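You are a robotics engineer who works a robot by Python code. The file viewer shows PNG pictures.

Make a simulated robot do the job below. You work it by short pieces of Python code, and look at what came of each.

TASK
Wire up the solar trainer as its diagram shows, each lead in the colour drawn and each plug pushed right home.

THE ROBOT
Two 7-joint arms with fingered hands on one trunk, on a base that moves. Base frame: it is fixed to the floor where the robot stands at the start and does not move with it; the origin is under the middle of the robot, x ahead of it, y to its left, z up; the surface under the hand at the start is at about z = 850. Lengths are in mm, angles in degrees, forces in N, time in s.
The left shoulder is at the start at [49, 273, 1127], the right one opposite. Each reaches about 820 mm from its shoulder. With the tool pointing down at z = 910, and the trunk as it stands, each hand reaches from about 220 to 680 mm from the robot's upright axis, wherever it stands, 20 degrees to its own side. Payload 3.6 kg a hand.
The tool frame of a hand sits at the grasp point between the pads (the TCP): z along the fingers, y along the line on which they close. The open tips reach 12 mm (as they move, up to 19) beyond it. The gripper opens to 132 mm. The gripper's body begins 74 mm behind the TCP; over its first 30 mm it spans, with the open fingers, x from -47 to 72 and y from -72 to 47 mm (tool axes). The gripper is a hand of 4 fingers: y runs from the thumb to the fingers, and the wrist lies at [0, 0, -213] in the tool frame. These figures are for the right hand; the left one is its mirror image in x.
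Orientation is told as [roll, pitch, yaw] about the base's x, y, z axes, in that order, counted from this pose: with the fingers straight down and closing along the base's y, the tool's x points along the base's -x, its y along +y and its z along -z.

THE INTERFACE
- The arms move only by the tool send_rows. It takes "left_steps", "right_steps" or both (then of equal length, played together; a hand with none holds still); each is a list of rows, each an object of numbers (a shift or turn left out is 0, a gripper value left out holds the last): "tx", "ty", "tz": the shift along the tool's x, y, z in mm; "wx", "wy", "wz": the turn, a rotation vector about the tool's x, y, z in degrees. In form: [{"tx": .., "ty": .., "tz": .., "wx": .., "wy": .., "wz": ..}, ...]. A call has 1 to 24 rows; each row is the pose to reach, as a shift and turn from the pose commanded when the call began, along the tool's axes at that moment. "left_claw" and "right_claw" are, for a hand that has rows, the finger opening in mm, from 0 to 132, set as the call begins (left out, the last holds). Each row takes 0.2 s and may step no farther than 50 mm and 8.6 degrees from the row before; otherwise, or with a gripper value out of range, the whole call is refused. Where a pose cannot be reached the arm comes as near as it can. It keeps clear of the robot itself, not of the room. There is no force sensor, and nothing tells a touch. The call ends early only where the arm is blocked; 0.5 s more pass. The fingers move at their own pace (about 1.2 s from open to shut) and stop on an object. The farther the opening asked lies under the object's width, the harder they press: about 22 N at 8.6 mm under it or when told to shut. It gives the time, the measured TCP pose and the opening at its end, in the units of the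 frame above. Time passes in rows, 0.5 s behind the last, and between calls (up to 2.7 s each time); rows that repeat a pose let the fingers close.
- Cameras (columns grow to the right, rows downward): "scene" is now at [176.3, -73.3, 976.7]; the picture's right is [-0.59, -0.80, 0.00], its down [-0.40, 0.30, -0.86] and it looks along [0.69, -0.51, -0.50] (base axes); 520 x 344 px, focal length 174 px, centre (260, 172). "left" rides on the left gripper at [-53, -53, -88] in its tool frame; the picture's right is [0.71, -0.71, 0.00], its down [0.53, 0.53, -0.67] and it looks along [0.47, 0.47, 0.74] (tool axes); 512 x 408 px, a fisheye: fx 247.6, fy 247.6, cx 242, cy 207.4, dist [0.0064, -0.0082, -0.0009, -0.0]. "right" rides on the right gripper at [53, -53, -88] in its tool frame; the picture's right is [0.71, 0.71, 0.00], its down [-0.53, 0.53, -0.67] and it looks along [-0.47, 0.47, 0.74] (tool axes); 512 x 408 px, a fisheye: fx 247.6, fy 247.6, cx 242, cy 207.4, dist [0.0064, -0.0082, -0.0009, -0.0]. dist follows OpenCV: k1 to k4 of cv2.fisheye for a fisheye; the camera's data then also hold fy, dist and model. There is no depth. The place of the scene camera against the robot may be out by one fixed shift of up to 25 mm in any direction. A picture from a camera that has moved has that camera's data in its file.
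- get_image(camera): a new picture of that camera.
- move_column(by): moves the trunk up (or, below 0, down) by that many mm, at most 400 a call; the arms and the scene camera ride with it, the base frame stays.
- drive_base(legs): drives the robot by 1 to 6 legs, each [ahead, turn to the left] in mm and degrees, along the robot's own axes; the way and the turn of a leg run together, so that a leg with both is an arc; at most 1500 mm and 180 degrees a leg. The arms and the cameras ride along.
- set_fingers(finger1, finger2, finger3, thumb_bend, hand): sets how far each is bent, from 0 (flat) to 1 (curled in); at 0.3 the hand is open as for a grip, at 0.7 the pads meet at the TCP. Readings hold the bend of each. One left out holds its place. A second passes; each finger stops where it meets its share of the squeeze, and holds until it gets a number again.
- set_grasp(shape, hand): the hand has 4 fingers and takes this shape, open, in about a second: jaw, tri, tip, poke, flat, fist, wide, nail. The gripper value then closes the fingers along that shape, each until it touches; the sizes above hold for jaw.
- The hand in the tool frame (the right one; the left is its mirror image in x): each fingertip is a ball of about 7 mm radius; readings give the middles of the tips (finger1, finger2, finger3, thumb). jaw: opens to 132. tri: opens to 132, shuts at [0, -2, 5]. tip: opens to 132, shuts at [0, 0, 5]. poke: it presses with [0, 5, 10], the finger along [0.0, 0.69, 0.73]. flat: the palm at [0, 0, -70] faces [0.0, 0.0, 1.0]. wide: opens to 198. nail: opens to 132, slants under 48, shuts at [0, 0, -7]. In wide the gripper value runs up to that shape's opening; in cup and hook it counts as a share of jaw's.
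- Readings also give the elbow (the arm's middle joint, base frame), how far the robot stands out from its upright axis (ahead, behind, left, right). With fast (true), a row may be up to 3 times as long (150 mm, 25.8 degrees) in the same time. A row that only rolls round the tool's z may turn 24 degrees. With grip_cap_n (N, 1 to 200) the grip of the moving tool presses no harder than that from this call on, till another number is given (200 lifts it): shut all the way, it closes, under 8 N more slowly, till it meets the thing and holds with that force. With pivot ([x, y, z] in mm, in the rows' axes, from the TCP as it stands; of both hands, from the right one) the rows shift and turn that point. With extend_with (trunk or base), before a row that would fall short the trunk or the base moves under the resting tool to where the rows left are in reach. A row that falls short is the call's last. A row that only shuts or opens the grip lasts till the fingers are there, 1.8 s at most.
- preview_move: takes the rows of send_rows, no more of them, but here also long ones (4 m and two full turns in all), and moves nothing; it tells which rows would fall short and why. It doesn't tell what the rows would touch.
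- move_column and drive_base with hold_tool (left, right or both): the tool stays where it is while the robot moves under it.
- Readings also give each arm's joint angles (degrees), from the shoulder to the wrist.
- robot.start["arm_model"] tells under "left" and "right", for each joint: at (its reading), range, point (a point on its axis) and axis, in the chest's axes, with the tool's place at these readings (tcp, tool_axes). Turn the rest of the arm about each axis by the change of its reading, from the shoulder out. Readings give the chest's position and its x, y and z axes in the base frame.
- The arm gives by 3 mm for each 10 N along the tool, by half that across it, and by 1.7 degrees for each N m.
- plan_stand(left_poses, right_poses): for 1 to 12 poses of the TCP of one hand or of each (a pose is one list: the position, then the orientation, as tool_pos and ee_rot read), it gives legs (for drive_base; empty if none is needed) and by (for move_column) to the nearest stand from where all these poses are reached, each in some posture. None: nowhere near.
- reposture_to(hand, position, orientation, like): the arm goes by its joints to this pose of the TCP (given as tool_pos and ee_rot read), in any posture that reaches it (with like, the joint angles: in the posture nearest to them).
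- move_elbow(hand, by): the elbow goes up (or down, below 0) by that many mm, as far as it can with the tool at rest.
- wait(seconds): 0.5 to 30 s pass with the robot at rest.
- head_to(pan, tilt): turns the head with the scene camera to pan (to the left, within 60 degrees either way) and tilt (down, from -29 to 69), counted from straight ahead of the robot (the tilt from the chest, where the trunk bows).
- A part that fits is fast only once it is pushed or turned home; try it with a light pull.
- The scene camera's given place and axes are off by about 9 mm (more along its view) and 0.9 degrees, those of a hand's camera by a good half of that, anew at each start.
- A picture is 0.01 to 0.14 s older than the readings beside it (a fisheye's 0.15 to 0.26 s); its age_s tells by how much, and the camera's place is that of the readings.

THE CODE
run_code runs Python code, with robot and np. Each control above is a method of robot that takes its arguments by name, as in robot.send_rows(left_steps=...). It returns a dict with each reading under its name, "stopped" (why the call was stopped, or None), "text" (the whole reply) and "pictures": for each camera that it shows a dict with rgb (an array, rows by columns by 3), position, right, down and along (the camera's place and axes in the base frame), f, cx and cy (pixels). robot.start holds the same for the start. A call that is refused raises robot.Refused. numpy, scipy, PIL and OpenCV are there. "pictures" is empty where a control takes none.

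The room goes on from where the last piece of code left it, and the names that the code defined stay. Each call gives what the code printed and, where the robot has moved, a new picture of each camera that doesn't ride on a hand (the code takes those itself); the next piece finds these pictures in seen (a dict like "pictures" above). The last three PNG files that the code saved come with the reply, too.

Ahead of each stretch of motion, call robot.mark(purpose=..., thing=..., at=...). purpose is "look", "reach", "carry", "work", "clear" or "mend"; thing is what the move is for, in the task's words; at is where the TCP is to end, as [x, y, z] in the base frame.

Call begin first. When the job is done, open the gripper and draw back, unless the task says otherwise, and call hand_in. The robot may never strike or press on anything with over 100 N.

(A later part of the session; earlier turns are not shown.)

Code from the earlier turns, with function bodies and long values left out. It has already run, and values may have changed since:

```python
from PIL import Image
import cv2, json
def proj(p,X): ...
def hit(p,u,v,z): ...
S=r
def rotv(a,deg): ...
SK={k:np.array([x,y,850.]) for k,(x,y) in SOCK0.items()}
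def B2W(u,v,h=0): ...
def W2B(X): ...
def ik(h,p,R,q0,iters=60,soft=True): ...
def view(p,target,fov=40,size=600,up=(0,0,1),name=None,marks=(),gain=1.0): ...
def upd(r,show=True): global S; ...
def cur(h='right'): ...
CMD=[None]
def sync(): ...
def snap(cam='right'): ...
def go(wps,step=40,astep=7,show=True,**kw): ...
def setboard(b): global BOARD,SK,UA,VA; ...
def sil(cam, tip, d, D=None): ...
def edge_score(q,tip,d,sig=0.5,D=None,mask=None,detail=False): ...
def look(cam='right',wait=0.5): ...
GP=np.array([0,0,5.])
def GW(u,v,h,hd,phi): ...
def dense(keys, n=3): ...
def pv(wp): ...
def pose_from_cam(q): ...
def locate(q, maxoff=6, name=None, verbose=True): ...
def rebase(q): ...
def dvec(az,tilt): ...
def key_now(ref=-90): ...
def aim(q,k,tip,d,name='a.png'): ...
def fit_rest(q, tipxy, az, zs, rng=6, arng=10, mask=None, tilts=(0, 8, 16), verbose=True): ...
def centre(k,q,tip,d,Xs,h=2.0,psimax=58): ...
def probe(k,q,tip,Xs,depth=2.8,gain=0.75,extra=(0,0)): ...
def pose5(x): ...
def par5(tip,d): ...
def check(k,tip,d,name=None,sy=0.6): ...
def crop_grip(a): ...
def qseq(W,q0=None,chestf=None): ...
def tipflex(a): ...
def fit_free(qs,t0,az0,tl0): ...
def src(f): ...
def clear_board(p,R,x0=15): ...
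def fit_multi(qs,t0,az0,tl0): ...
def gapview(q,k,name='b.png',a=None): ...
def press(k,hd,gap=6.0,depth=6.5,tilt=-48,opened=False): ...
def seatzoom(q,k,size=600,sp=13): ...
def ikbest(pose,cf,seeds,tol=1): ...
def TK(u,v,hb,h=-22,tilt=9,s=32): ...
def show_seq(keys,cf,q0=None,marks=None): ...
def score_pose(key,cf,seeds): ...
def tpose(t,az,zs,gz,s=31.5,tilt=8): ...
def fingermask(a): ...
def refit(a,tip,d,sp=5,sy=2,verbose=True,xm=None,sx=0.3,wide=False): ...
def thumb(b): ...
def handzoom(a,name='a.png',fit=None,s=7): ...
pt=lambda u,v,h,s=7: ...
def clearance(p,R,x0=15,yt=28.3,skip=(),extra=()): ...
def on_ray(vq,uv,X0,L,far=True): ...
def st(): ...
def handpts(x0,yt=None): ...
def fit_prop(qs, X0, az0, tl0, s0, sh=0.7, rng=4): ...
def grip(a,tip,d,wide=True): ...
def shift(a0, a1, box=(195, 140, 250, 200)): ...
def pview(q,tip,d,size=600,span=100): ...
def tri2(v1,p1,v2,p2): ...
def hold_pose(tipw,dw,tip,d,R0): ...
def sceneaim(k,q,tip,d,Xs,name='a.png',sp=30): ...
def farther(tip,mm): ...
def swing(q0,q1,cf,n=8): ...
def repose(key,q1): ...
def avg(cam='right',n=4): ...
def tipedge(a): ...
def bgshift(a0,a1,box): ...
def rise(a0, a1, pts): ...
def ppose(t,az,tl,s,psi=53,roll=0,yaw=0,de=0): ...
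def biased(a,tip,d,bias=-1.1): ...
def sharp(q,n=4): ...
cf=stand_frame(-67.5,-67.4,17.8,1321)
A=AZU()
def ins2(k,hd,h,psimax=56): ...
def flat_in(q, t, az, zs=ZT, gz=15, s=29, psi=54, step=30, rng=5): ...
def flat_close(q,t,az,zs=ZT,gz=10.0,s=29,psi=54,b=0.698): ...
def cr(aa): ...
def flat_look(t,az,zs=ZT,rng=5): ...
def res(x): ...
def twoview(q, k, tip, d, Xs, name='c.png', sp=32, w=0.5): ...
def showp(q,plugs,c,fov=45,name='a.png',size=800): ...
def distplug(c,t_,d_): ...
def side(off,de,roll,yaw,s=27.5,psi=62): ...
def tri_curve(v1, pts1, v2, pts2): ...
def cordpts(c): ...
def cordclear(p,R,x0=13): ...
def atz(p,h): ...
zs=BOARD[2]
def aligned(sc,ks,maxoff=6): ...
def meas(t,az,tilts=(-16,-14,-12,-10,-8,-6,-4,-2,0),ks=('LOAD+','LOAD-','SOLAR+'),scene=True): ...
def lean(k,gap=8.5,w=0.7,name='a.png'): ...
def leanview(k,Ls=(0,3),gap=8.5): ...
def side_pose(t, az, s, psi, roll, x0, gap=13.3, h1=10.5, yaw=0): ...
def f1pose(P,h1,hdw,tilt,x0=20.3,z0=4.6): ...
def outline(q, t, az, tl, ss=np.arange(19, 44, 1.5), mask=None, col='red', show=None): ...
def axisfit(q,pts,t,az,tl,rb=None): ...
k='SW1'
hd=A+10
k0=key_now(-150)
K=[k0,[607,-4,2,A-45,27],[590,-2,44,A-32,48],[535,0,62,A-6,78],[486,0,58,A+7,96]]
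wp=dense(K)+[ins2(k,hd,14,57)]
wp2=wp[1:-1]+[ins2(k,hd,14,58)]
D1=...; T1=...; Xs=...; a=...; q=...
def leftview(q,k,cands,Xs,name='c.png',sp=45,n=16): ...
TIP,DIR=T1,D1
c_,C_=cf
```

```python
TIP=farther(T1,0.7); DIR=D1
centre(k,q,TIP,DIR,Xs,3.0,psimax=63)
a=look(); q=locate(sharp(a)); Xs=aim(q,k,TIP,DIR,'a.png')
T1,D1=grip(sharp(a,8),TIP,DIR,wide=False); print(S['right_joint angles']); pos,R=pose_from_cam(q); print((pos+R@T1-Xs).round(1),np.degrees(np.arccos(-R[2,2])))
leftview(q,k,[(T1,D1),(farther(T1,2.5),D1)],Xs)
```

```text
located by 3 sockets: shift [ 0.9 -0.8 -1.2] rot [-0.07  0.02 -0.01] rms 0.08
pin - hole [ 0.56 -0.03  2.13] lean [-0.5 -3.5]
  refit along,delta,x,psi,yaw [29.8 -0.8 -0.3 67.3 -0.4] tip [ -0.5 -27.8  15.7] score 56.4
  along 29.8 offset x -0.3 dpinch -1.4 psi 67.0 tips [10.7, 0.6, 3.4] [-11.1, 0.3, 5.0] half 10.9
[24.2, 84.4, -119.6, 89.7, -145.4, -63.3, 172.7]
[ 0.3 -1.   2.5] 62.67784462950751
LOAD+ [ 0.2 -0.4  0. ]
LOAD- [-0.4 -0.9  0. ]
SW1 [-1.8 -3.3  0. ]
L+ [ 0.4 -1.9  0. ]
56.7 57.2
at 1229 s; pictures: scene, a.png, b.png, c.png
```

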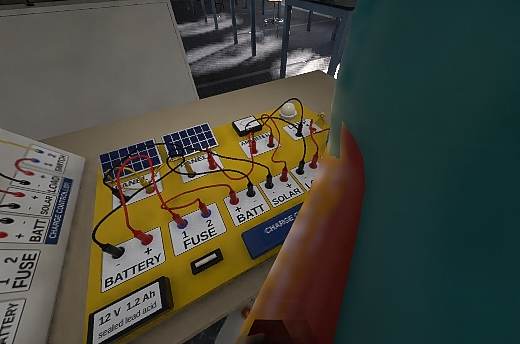

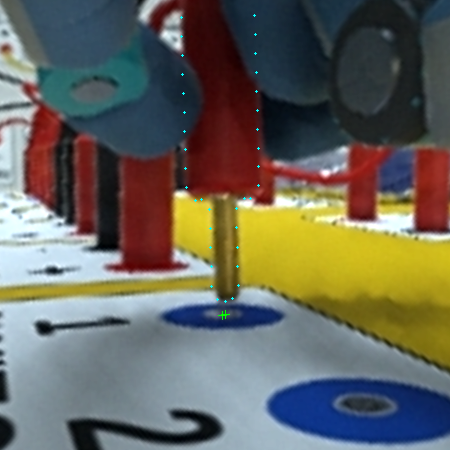

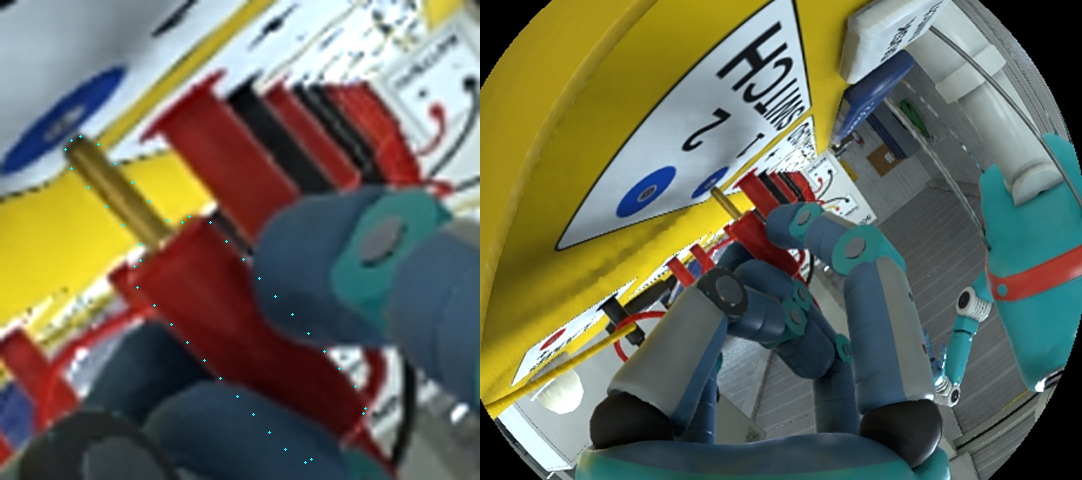

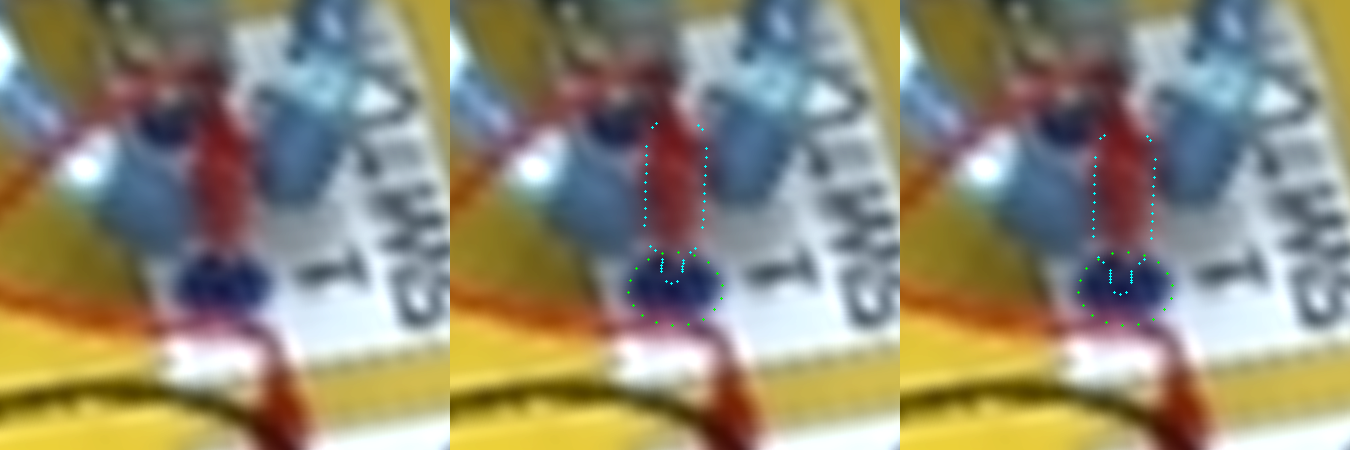

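```python
TIP=0.5*(TIP+farther(T1,0.7)); DIR=D1; d=DIR
a,q2=probe(k,q,TIP,Xs,depth=3,gain=0.7)
Image.fromarray(cr(a)).save('a.png'); print(S['right_joint angles'])
```

```text
located by 2 sockets: shift [-0.3 -0.1 -0.1] rot [-0.06  0.02  0.02] rms 0.07
  pin - hole if rigid [ 1.1  0.7 -2. ] tips [10.7, 0.6, 3.4] [-11.1, 0.3, 5.0]
[23.8, 83.5, -119.4, 88.7, -145.1, -63.7, 172.6]
at 1230 s; pictures: scene, b.png, a.png
```

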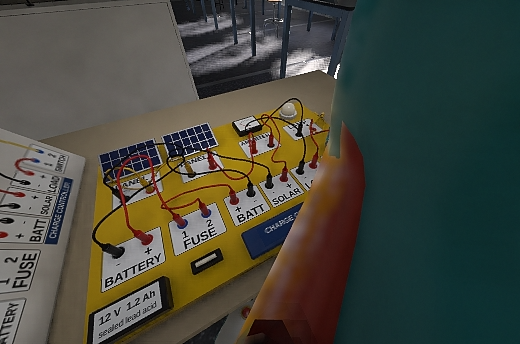

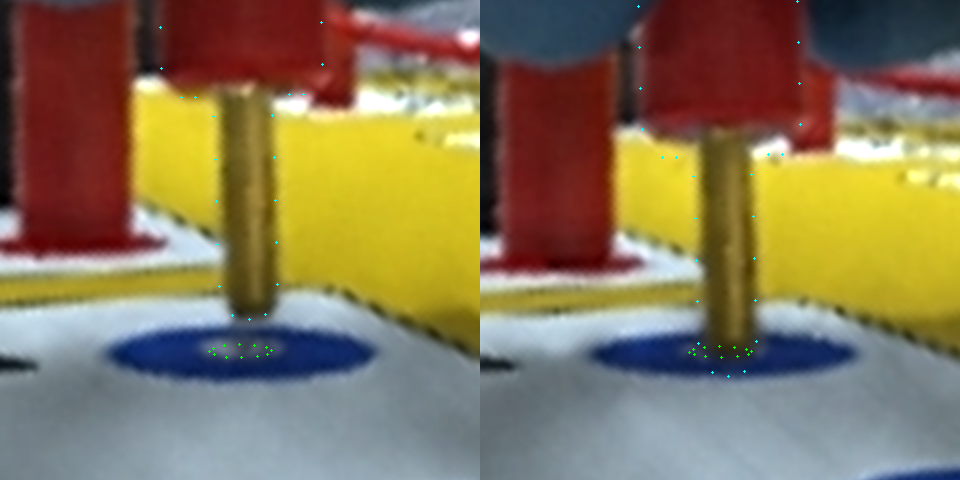

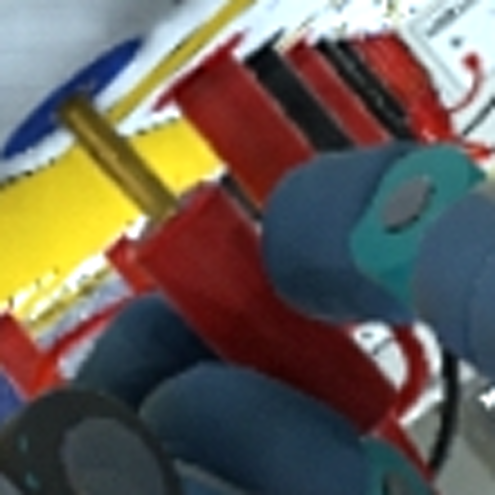

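```python
def pinzoom(q,k,name='a.png',sp=11,n=10):
    qq=sharp(q,n); Xs=hit(qq,*q['ob'][k],BOARD[2]) if k in q.get('ob',{}) else SK[k]; c=Xs+[0,0,7]
    im,vq=view(qq,c,2*np.degrees(np.arctan(sp/np.linalg.norm(c-qq['position']))),880); g=min(3.0,235/max(np.percentile(im.max(2),97),1)); im=np.clip(im*float(g),0,255).astype(np.uint8)
    im2=im.copy()
    for r_,col in ((2.1,(0,255,0)),(3.3,(255,255,0)),(9.4,(255,0,255))):
        for th in np.radians(np.arange(0,360,20)):
            u,v=proj(vq,Xs+r_*np.array([np.cos(th),np.sin(th),0])); cv2.circle(im2,(int(round(u)),int(round(v))),2,col,-1)
    for h in (12,14,16):
        u,v=proj(vq,Xs+[0,0,h]); cv2.line(im2,(int(u)+150,int(v)),(int(u)+300,int(v)),(0,255,0),1); cv2.putText(im2,str(h),(int(u)+305,int(v)+4),0,0.6,(0,255,0),1)
    Image.fromarray(np.hstack([im[:,100:780],im2[:,100:820]])).save(name); print('px/mm',440/sp,'right',vq['right'].round(2),'cam',W2B(qq['position']).round(1),'Xs-SK',(Xs-SK[k]).round(1)); return vq
vq=pinzoom(q2,k)
```

```text
px/mm 40.0 right [ 0.84 -0.54  0.  ] cam [581.1 -35.1  19.9] Xs-SK [-0.2 -0.2  0. ]
at 1230 s; pictures: a.png
```

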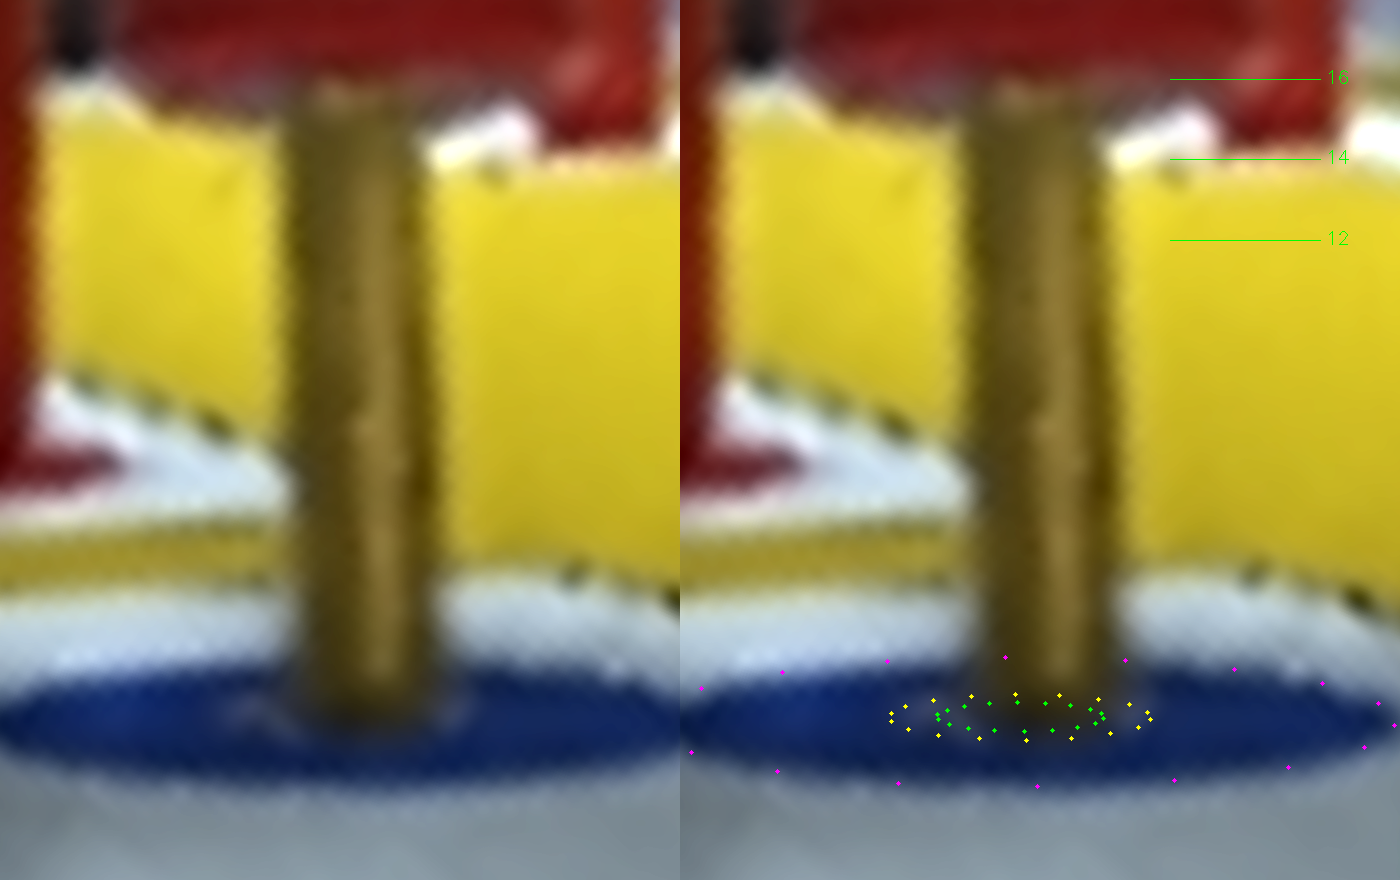

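```python
rt=vq['right']; aw=np.cross([0,0,1.],rt)
p_,R_=CMD[0]; p1=p_-1.2*rt+0.4*aw+[0,0,0.3]; p2=p1-[0,0,1.8]
go([(p1,R_),(p2,R_)],step=1.5,show=False)
a=look(); q2=locate(a); pos2,R2=pose_from_cam(q2); print('rigid',(pos2+R2@TIP-Xs).round(1),S['right_fingertips'][0],S['right_fingertips'][2])
vq=pinzoom(q2,k); Image.fromarray(cr(a)).save('b.png')
```

```text
located by 2 sockets: shift [ 1.1 -0.7 -1.5] rot [-0.07 -0.04  0.01] rms 0.08
rigid [-1.6  0.6 -3.5] [8.9, 0.7, 4.3] [-8.4, -0.2, 4.6]
px/mm 40.0 right [ 0.83 -0.55  0.  ] cam [581.8 -37.9  18.8] Xs-SK [-0.2 -0.2  0. ]
at 1232 s; pictures: scene, a.png, b.png
```

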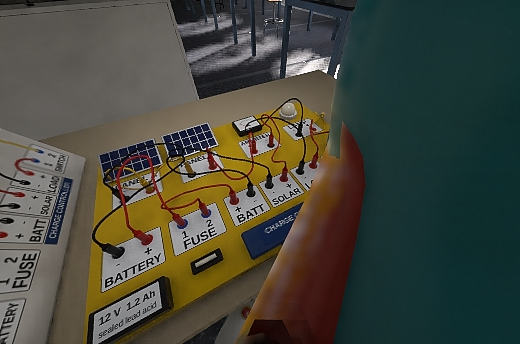

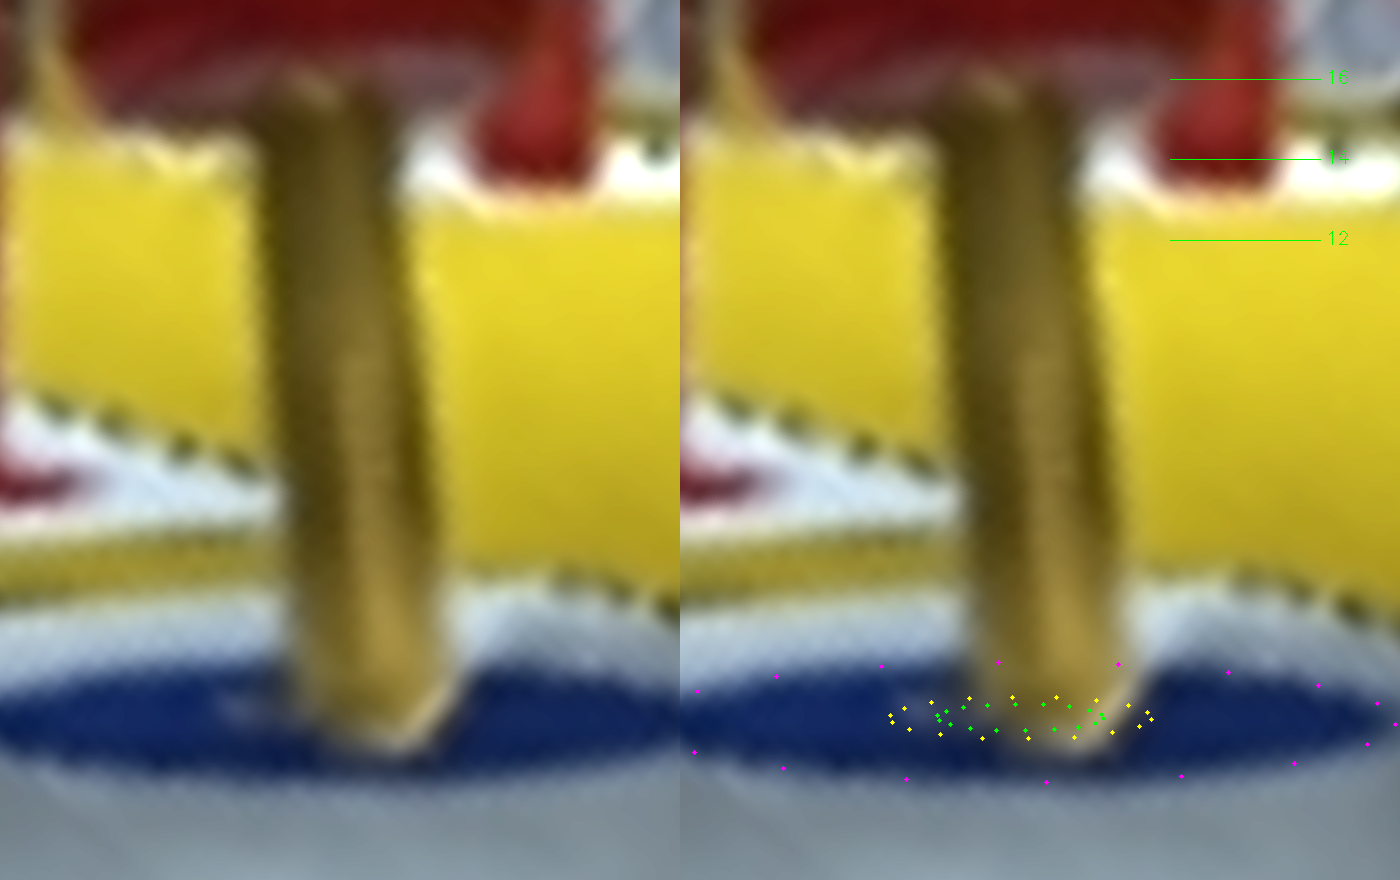

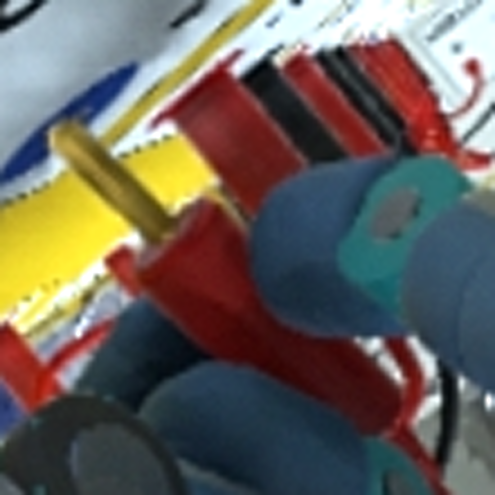

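```python
a8=sharp(a,8); pos,R=pose_from_cam(q2)
Pp=hit(vq,100+385,762,BOARD[2]); print('pin on the flange',(Pp-Xs).round(1),'right/away',((Pp-Xs)@rt).round(1),((Pp-Xs)@aw).round(1))
tg=R.T@(Pp-pos); print('tip in tool',tg.round(1),'old',TIP.round(1))
x0=par5(TIP,DIR); print(x0.round(1))
for ps in (70,76,82):
    x=x0.copy(); x[0]-=2; x[3]=ps; grip(a8,*pose5(x),wide=True)
print(tipedge(a8),S['right_bend'])
```

```text
pin on the flange [-2.8 -6.1  0. ] right/away 0.9 -6.6
tip in tool [ -0.1 -27.7   8.9] old [ -0.8 -27.7  16.5]
[30.  -0.  -0.6 67.3 -0.4]
  refit along,delta,x,psi,yaw [28.  -3.6  0.3 72.6 -0.4] tip [  0.1 -27.8   9.9] score 42.9
  along 28.0 offset x 0.3 dpinch -3.1 psi 73.0 tips [8.9, 0.7, 4.3] [-8.4, -0.2, 4.6] half 8.65
  refit along,delta,x,psi,yaw [28.  -3.7  0.3 73.4  0. ] tip [  0.3 -27.9   9.5] score 42.8
  along 28.0 offset x 0.3 dpinch -3.1 psi 73.0 tips [8.9, 0.7, 4.3] [-8.4, -0.2, 4.6] half 8.65
  refit along,delta,x,psi,yaw [27.9 -1.6  0.2 81.9 -0.1] tip [  0.1 -27.8   7.4] score 41.5
  along 27.9 offset x 0.2 dpinch -1.3 psi 82.0 tips [8.9, 0.7, 4.3] [-8.4, -0.2, 4.6] half 8.65
(239, 325) [0.69, 0.86, 0.69, 1.0]
at 1232 s; pictures: b.png
```

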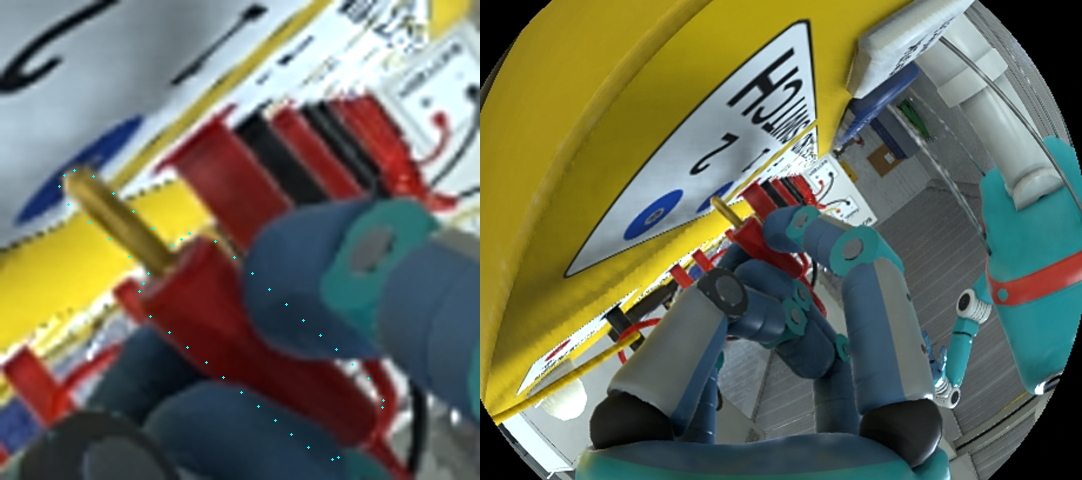

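```python
robot.mark(purpose='mend',thing='red plug loose in the pinch over SWITCH 1',at=[float(x) for x in CMD[0][0].round()])
def f2to(b):
    r=upd(robot.set_fingers(finger2=b,hand='right'),False); print('  tips',r['right_fingertips'],r['right_bend'])
f2to(0.81)
a=look(wait=0); q2=locate(a); vq=pinzoom(q2,k); Image.fromarray(cr(sharp(a))).save('b.png')
```

```text
tips [[9.3, 0.1, 5.0], [-0.5, -3.3, -8.2], [-9.9, 0.1, 5.1], [0.3, 21.8, -35.9]] [0.68, 0.79, 0.68, 1.0]
located by 2 sockets: shift [-0.4 -0.5 -0.6] rot [0.03 0.01 0.  ] rms 0.03
px/mm 40.0 right [ 0.83 -0.55  0.  ] cam [581.8 -37.4  18. ] Xs-SK [0. 0. 0.]
at 1233 s; pictures: scene, a.png, b.png
```

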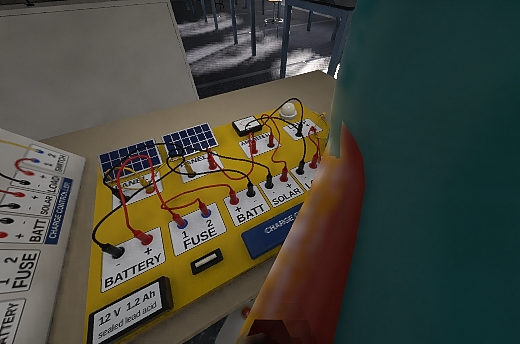

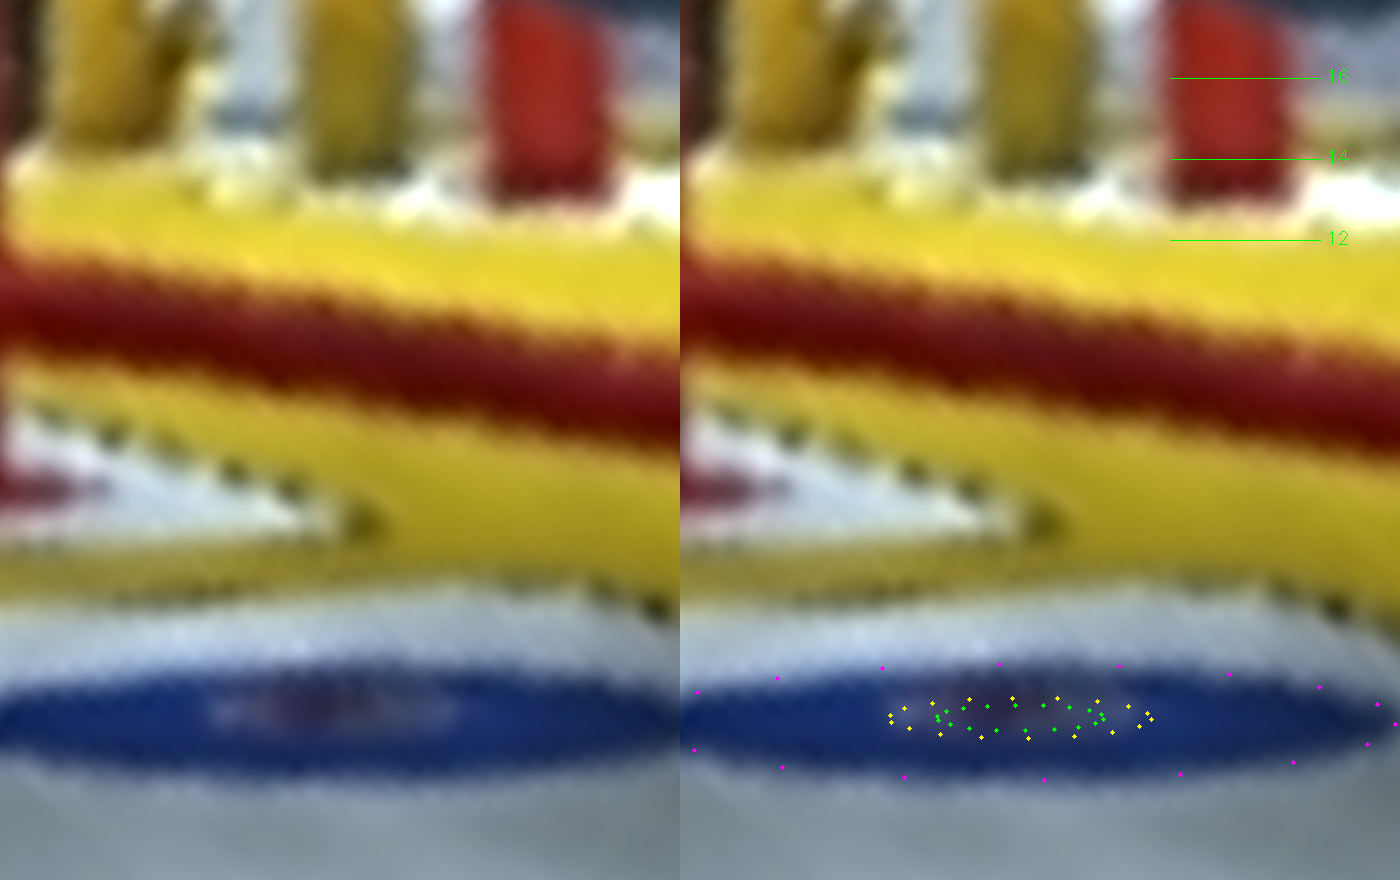

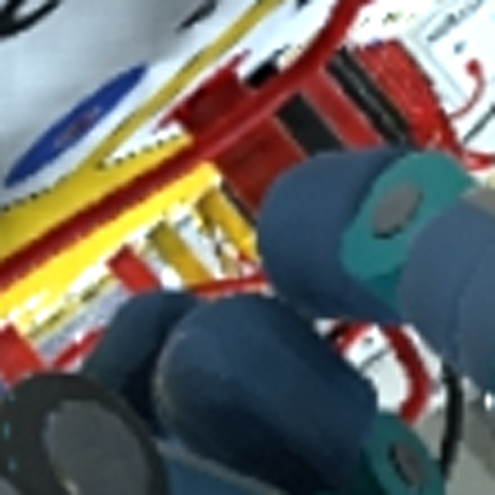

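```python
a=sharp(snap('right'),6); q=locate(a)
Image.fromarray(cv2.resize(np.clip(q['rgb']*1.4,0,255).astype(np.uint8),None,fx=2.2,fy=2.2,interpolation=cv2.INTER_CUBIC)).save('a.png')
lf=aligned(avg('left',12),['LOAD+','LOAD-','SW1','SW2','L+']); im,vl=view(lf,B2W(490,20,0),22,900,gain=1.6,name='b.png')
im,vq=view(q,B2W(460,-30,5),50,900,gain=1.8,name='c.png')
```

```text
located by 2 sockets: shift [-0.4 -0.4 -0.6] rot [0.03 0.01 0.01] rms 0.03
LOAD+ [ 0.2 -0.4  0. ]
LOAD- [-0.4 -0.8  0. ]
SW1 [-0.5 -1.2  0. ]
L+ [-0.  -1.1  0. ]
at 1233 s; pictures: a.png, b.png, c.png
```

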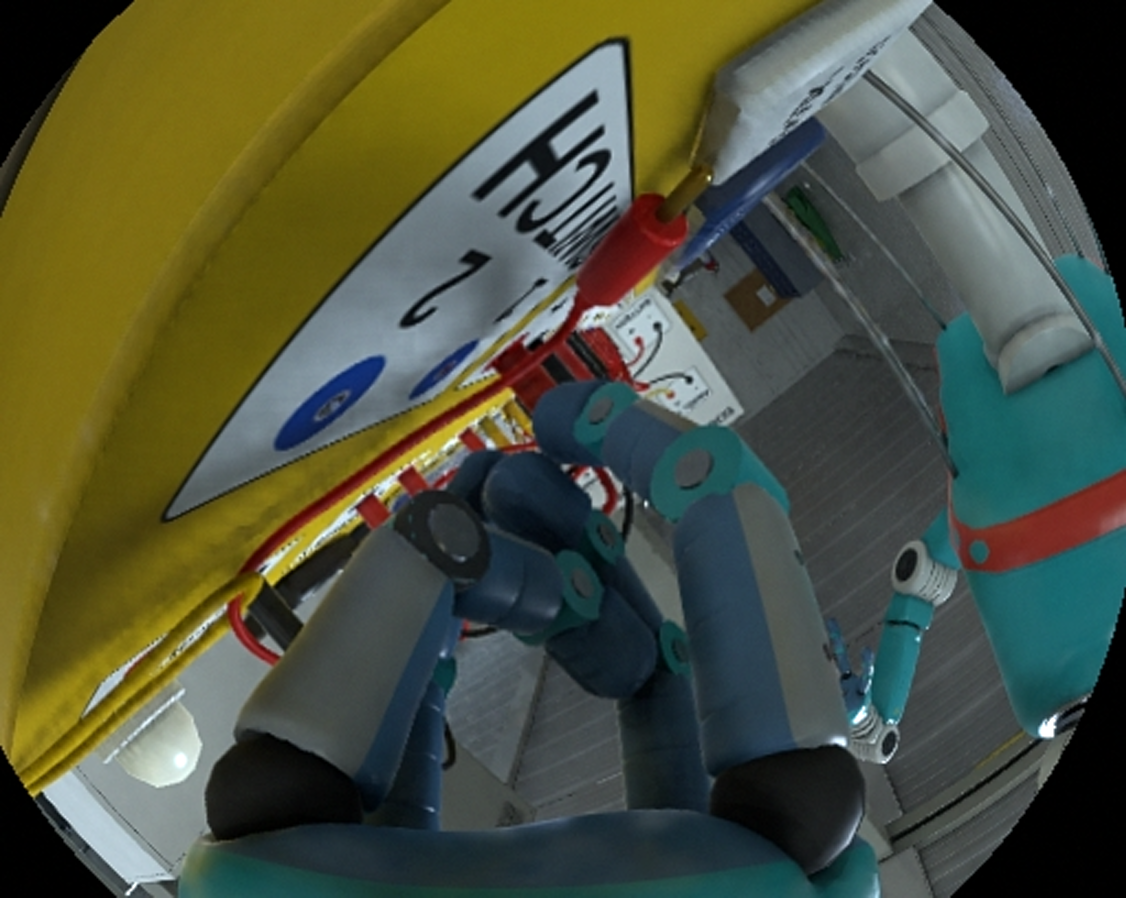

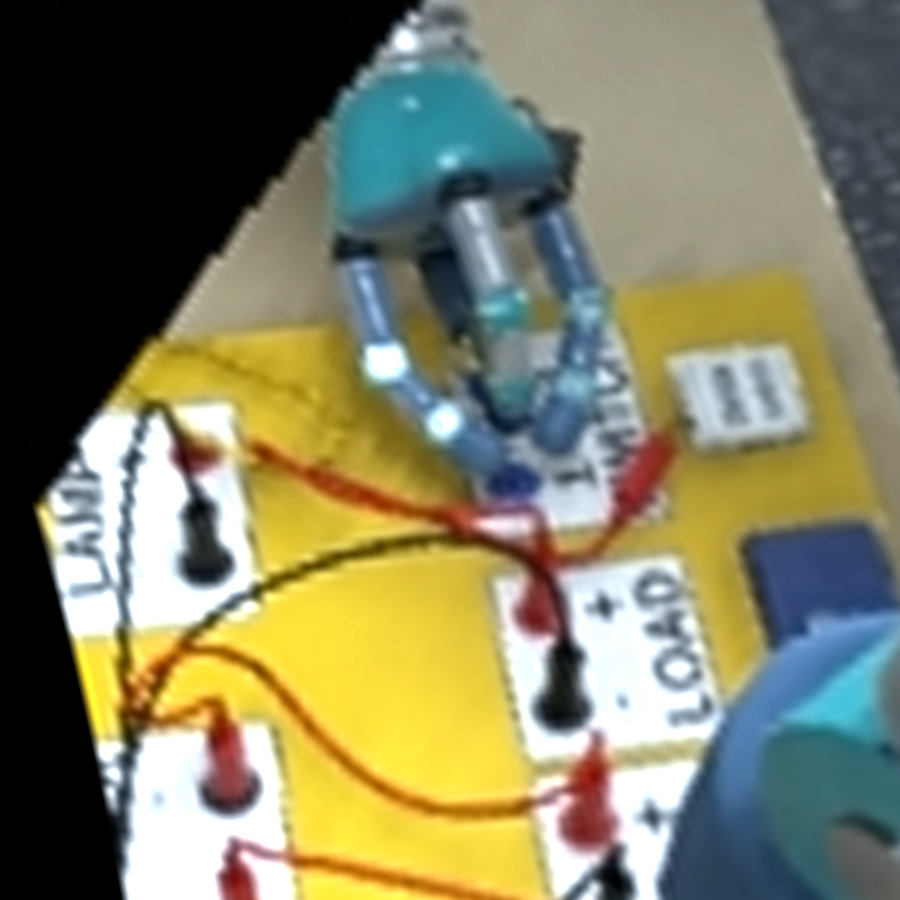

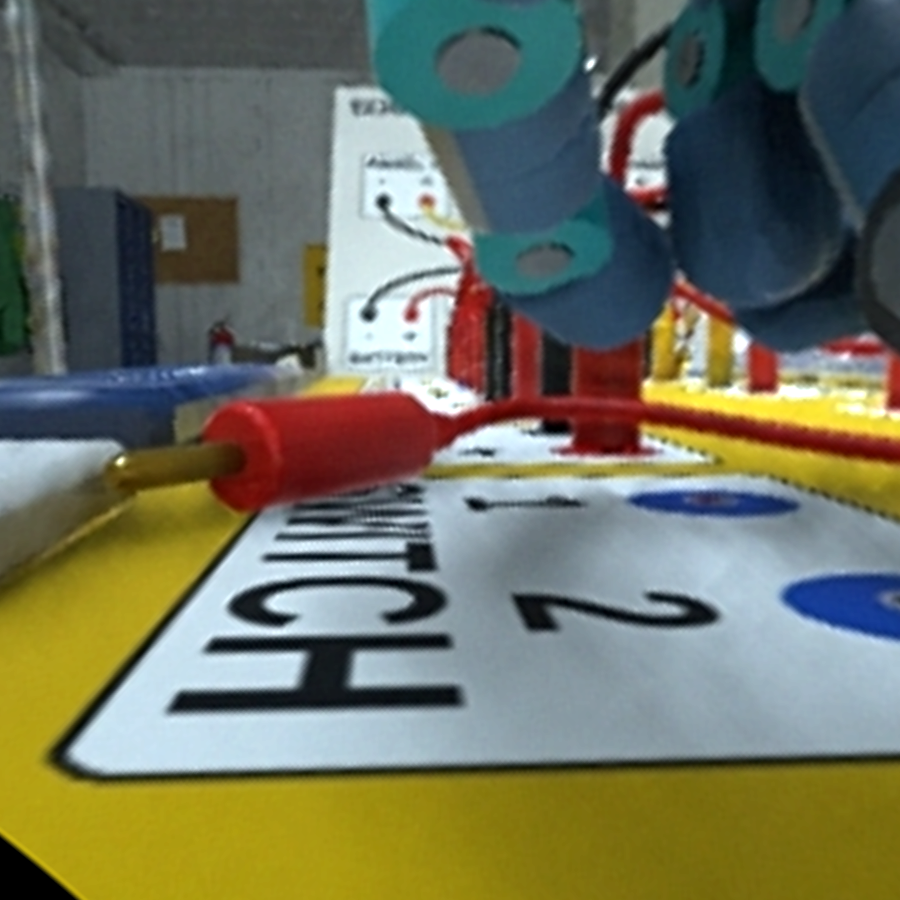

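```python
Pt=tri2(vq,(108,473),vl,(688,425)); Pf=tri2(vq,(240,457),vl,(664,446)); Pr=tri2(vq,(420,430),vl,(622,503))
for P in (Pt,Pf,Pr): print(W2B(P).round(1),proj(vq,P).round(),proj(vl,P).round())
dd=(Pf-Pr)/np.linalg.norm(Pf-Pr); az0=np.degrees(np.arctan2(dd[1],dd[0])); print(np.linalg.norm(Pf-Pr),az0-A,np.degrees(np.arcsin(-dd[2])))
t,az,tl=fit_free([(q,None,1.0),(lf,None,0.5)],Pf+16*dd,az0,np.degrees(np.arcsin(-dd[2])))
print('axis at s=29',W2B(t-29*dvec(az,tl)).round(1))
showp(q,[(t,az,tl)],t-25*dvec(az,tl),fov=32,name='a.png',size=800)
showp(lf,[(t,az,tl)],t-25*dvec(az,tl),fov=8,name='b.png',size=700)
for px,pl in (((500,410),(598,552)),((570,405),(565,556)),((700,420),(490,535)),((880,447),(430,518))):
    P=tri2(vq,px,vl,pl); print(W2B(P).round(),proj(vq,P).round(),proj(vl,P).round())
```

```text
[484.5 -65.3   5.4] [112. 474.] [689. 424.]
[475.5 -54.1   6.1] [239. 457.] [664. 446.]
[452. -34.   7.] [417. 429.] [621. 503.]
30.99312731595421 -40.59271470570437 1.6253131067992543
  two-view: tip [488.2 -64.3   6.1] heading -37.6 tilt 0.2 axis over table at s=32 36.1 score 97.1
axis at s=29 [465.2 -46.6   6.2]
[432. -21.   8.] [495. 410.] [596. 552.]
[431. -10.   9.] [566. 405.] [563. 556.]
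[444.  10.   8.] [720. 419.] [498. 536.]
[456.  30.   5.] [895. 444.] [435. 520.]
at 1233 s; pictures: a.png, b.png
```

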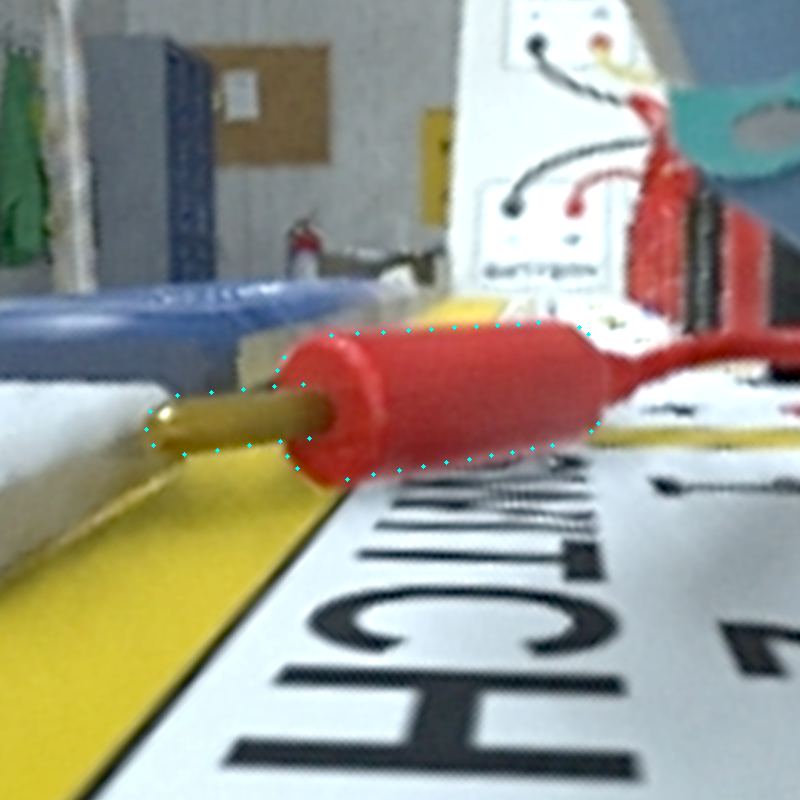

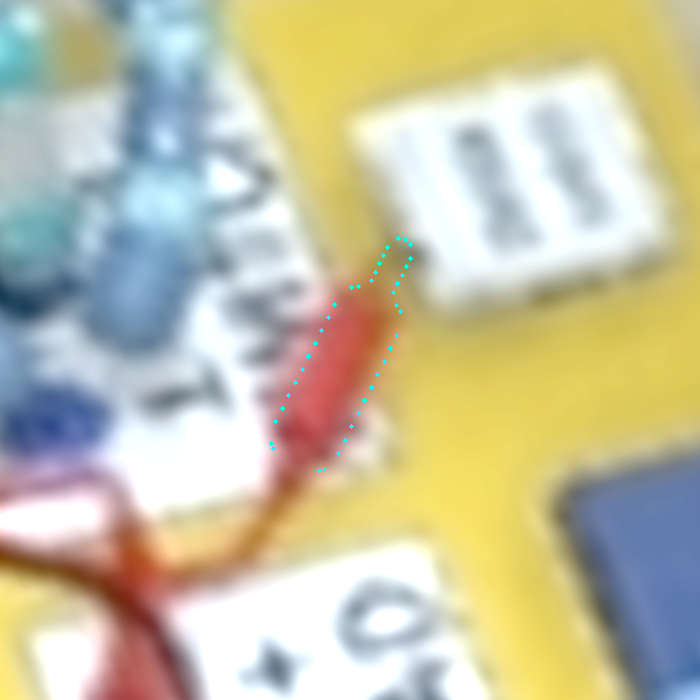

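```python
def turned(dg):
    b=np.array([S['robot x, y, heading'][0],S['robot x, y, heading'][1],0]); Rz=rotv([0,0,1.],dg); return b+Rz@(cf[0]-b),Rz@cf[1]
seeds=[[0,85,-60,110,0,40,20],[0,85,-60,110,70,-40,40],[30,90,-115,110,60,-30,30],[-10,85,-60,110,40,-10,0],[20,85,-100,100,35,60,-10]]
for dg in (0,-16):
    c2=turned(dg); print('turn',dg)
    for nm,key in (('pick',[465,-46,8,A-38,20]),('rest',[605,-40,-18,A-30,35]),('SW1',[472,0,30,A+10,105]),('SW2',[518,0,30,A+10,105]),('L+',[503,110,30,A,105]),('Y2',[590,200,-22,A+80,18])):
        print('  ',nm,ikbest(GW(*key),c2,seeds)[:2])
pk=ppose(t,az,0,29,psi=66,de=2); print(clearance(*pk,x0=14),cordclear(*pk))
for psi in (62,68,74):
  for yaw in (-10,0,10):
    pk=ppose(t,az,0,30,psi=psi,de=2,yaw=yaw); print(psi,yaw,clearance(*pk,x0=14),cordclear(*pk)[0])
```

```text
turn 0
   pick [(0, -16, [-8, 69, -47, 128, 50, -88, 33], [647, -17, 340]), (0, -15, [9, 76, -68, 129, 53, -77, 41], [627, 36, 373])]
   rest [(0, -25, [-32, 90, -46, 119, 36, -38, 23], [690, -37, 460]), (0, -25, [-27, 92, -52, 119, 34, -37, 26], [685, -26, 463])]
   SW1 [(0, -53, [1, 87, -88, 91, 22, 55, 2], [660, 13, 428]), (0, -53, [2, 87, -88, 91, 22, 55, 2], [659, 14, 428])]
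   SW2 [(0, -52, [-2, 87, -88, 83, 21, 63, 2], [664, 6, 425]), (0, -52, [-2, 87, -88, 83, 21, 63, 2], [664, 6, 425])]
   L+ [(0, -53, [-9, 82, -61, 73, 12, 62, 24], [666, -6, 403]), (0, -50, [7, 84, -88, 73, 26, 65, 15], [648, 27, 413])]
   Y2 [(0, -44, [10, 90, -79, 100, 1, -29, -49], [647, 34, 443]), (0, -44, [10, 90, -79, 100, 1, -29, -49], [647, 34, 443])]
turn -16
   pick [(0, -25, [28, 63, -74, 119, 58, -89, 30], [647, -32, 336]), (0, -25, [29, 63, -75, 119, 59, -88, 31], [646, -28, 339])]
   rest [(0, -28, [1, 85, -59, 116, 50, -54, 4], [730, -121, 418]), (0, -28, [7, 86, -67, 116, 49, -51, 6], [726, -109, 425])]
   SW1 [(0, -56, [11, 79, -71, 88, -12, 52, 36], [714, -97, 392]), (0, -52, [27, 80, -95, 88, 3, 51, 24], [700, -62, 409])]
   SW2 [(0, -55, [9, 80, -70, 80, -11, 60, 33], [717, -104, 394]), (0, -40, [33, 80, -107, 80, 10, 60, 17], [695, -52, 416])]
   L+ [(0, -54, [19, 73, -69, 66, -8, 61, 43], [690, -69, 366]), (0, -41, [39, 73, -106, 67, 17, 62, 28], [669, -23, 395])]
   Y2 [(0, -52, [35, 76, -88, 92, 26, -31, -82], [679, -31, 406]), (0, -52, [38, 76, -91, 92, 25, -31, -79], [676, -26, 410])]
[('LOAD+', (-3.3, 'f2')), ('board', (0.7, 'f1')), ('dusk', (3.6, 'f1'))] [('k_load', 15.9, 'palm'), ('k_lamp', 88.4, 'palm')]
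62 -10 [('LOAD+', (-7.6, 'f2')), ('board', (0.7, 'f1')), ('dusk', (6.6, 'f1'))] ('k_load', 12.7, 'palm')
62 0 [('LOAD+', (-7.0, 'f2')), ('board', (0.7, 'f1')), ('dusk', (4.4, 'f1'))] ('k_load', 8.5, 'palm')
62 10 [('board', (0.7, 'f1')), ('dusk', (2.0, 'f1')), ('LOAD+', (2.3, 'f2'))] ('k_load', 8.8, 'palm')
68 -10 [('LOAD+', (-2.2, 'f2')), ('board', (0.7, 'f1')), ('dusk', (6.7, 'f1'))] ('k_load', 21.2, 'palm')
68 0 [('LOAD+', (-1.9, 'f2')), ('board', (0.7, 'f1')), ('dusk', (4.5, 'f1'))] ('k_load', 18.4, 'palm')
68 10 [('board', (0.7, 'f1')), ('dusk', (1.7, 'f1')), ('LOAD+', (4.7, 'f2'))] ('k_load', 19.0, 'palm')
74 -10 [('board', (0.6, 'f1')), ('LOAD+', (4.1, 'f2')), ('dusk', (6.7, 'f1'))] ('k_load', 30.8, 'palm')
74 0 [('board', (0.6, 'f1')), ('dusk', (4.2, 'f1')), ('LOAD+', (4.3, 'f2'))] ('k_load', 28.8, 'palm')
74 10 [('board', (0.6, 'f1')), ('dusk', (1.3, 'f1')), ('LOAD+', (8.9, 'f2'))] ('k_load', 28.9, 'f2')
at 1233 s; pictures: none, as the robot has not moved
```

```python
rebase(q); k0=key_now(); print(np.round(k0,1))
K=[k0,[482,-4,60,A+7,100],[490,-25,72,A-12,70],[478,-42,50,A-38,33]]
wp=dense(K); show_seq(K,cf); ok=pv(wp)
print(min((clearance(*w,x0=10)[0][1][0],clearance(*w,x0=10)[0]) for w in wp))
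if ok:
    robot.mark(purpose='mend',thing='fallen red plug beside the DUSK block',at=[float(x) for x in B2W(465,-46,8).round()])
    go(wp)
    r=upd(robot.set_fingers(finger1=0.65,finger3=0.65,finger2=0.84,hand='right'),False); print(r['right_fingertips'],r['right_bend'])
    a=look(wait=0); q=locate(sharp(a))
    Image.fromarray(cv2.resize(np.clip(q['rgb']*1.3,0,255).astype(np.uint8),None,fx=2,fy=2,interpolation=cv2.INTER_CUBIC)).save('b.png')
```

```text
[469.8  -2.1  25.7 -94.1 107.7]
    [482  -4  60 -98 100] [  32   93 -128  101 -141  -54  168] min|q6| 54 step 7 err 0 margin 4 elbow [637  50 472]
    [ 490  -25   72 -117   70] [  19  108 -110  133  -73  -19  113] min|q6| 19 step 24 err 0 margin 7 elbow [656  10 544]
    [ 478  -42   50 -143   33] [  55   89 -130  141   32  -50   65] min|q6| 21 step 29 err 1 margin 2 elbow [596  91 485]
  preview 14 rows: every row is in reach
(31.9, ('dusk', (31.9, 'f1')))
t 1236.4 stop None pos [135.4, -432.9, 905.7] [-11.6, 0.0, -52.7] q [52.4, 89.7, -126.8, 140.9, 32.2, -50.2, 63.7] elb [228.0, -585.3, 1335.6] chest [-63.4, -68.3, 1321.6] [-67.5, -67.3, 17.8]
  meas-cmd [ 0.7 -0.6  0.3] [ 0.2 -0.3 -0.1]
[[15.0, 0.3, 4.4], [0.5, -4.2, -7.4], [-15.5, 0.5, 4.1], [0.4, 22.0, -36.6]] [0.65, 0.79, 0.65, 0.99]
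located by 1 sockets: shift [-0.3  0.  -0.2] rot [ 0.02 -0.    0.  ] rms 0.01
at 1238 s; pictures: scene, b.png
```

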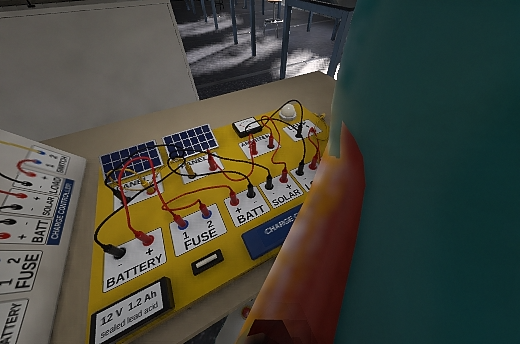

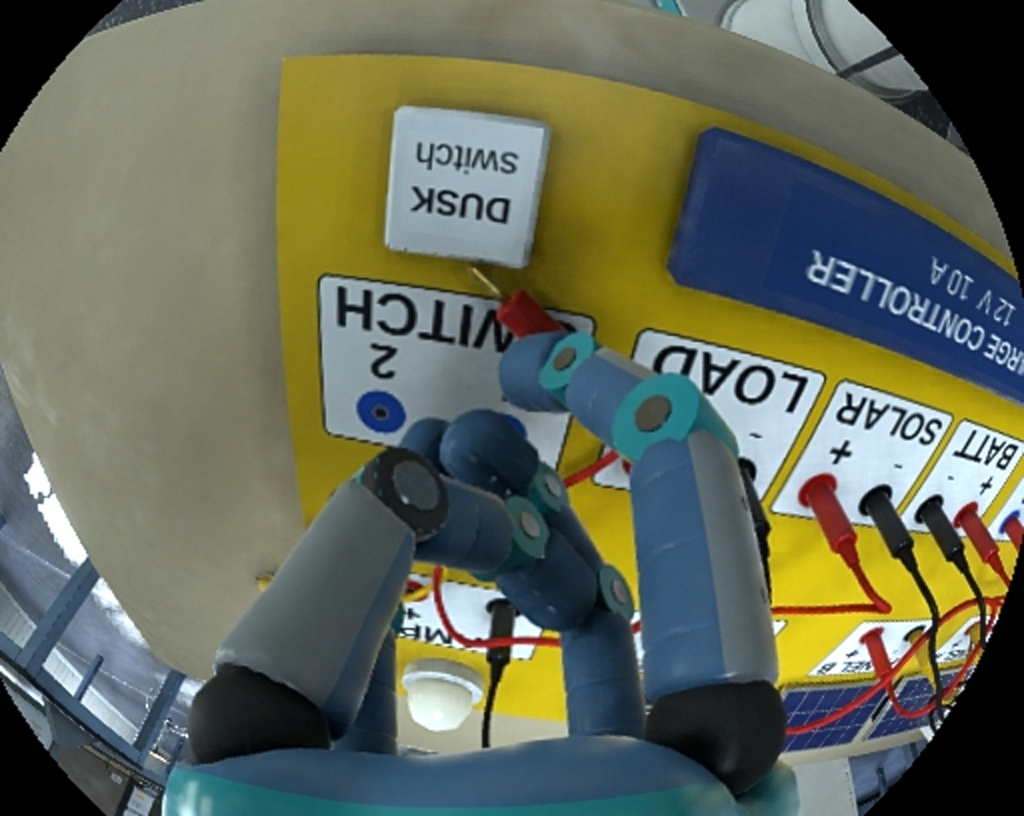

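```python
f2to(0.90)
qb=locate(sharp(snap('right')),verbose=False); pb=pose_from_cam(qb)
f_,t,az,tl=fit_rest(qb,t,az,zs,rng=2,arng=5,mask=fingermask(qb),tilts=(0,),verbose=False); tB=W2B(t); hB=az-A; print(tB.round(1),hB)
robot.mark(purpose='look',thing='SWITCH sockets (turn so that the scene camera sees them)',at=[float(x) for x in cur()[0].round()])
r=upd(robot.drive_base(legs=[[0,-16]],hold_tool='right')); print(r['text'].split('\n')[0][:300]); sync()
a=look(); sc=avg('scene',8)
Image.fromarray(cv2.resize(np.clip(a['rgb']*1.3,0,255).astype(np.uint8),None,fx=2,fy=2,interpolation=cv2.INTER_CUBIC)).save('b.png')
```

```text
tips [[15.0, 0.3, 4.4], [-0.1, -7.0, -14.5], [-15.5, 0.5, 4.1], [0.3, 22.3, -37.5]] [0.65, 0.83, 0.65, 1.0]
[489.3 -65.2   5.7] -39.70038085938967
t 1242.2 stop None pos [139.8, -433.3, 905.2] [-11.8, 0.4, -53.0] q [66.2, 78.0, -122.1, 132.1, 53.8, -53.9, 43.6] elb [147.7, -601.8, 1329.5] chest [-58.3, -51.8, 1322.1] [-60.9, -50.5, 1.5]
clock: 1242.2
at 1243 s; pictures: scene, b.png
```

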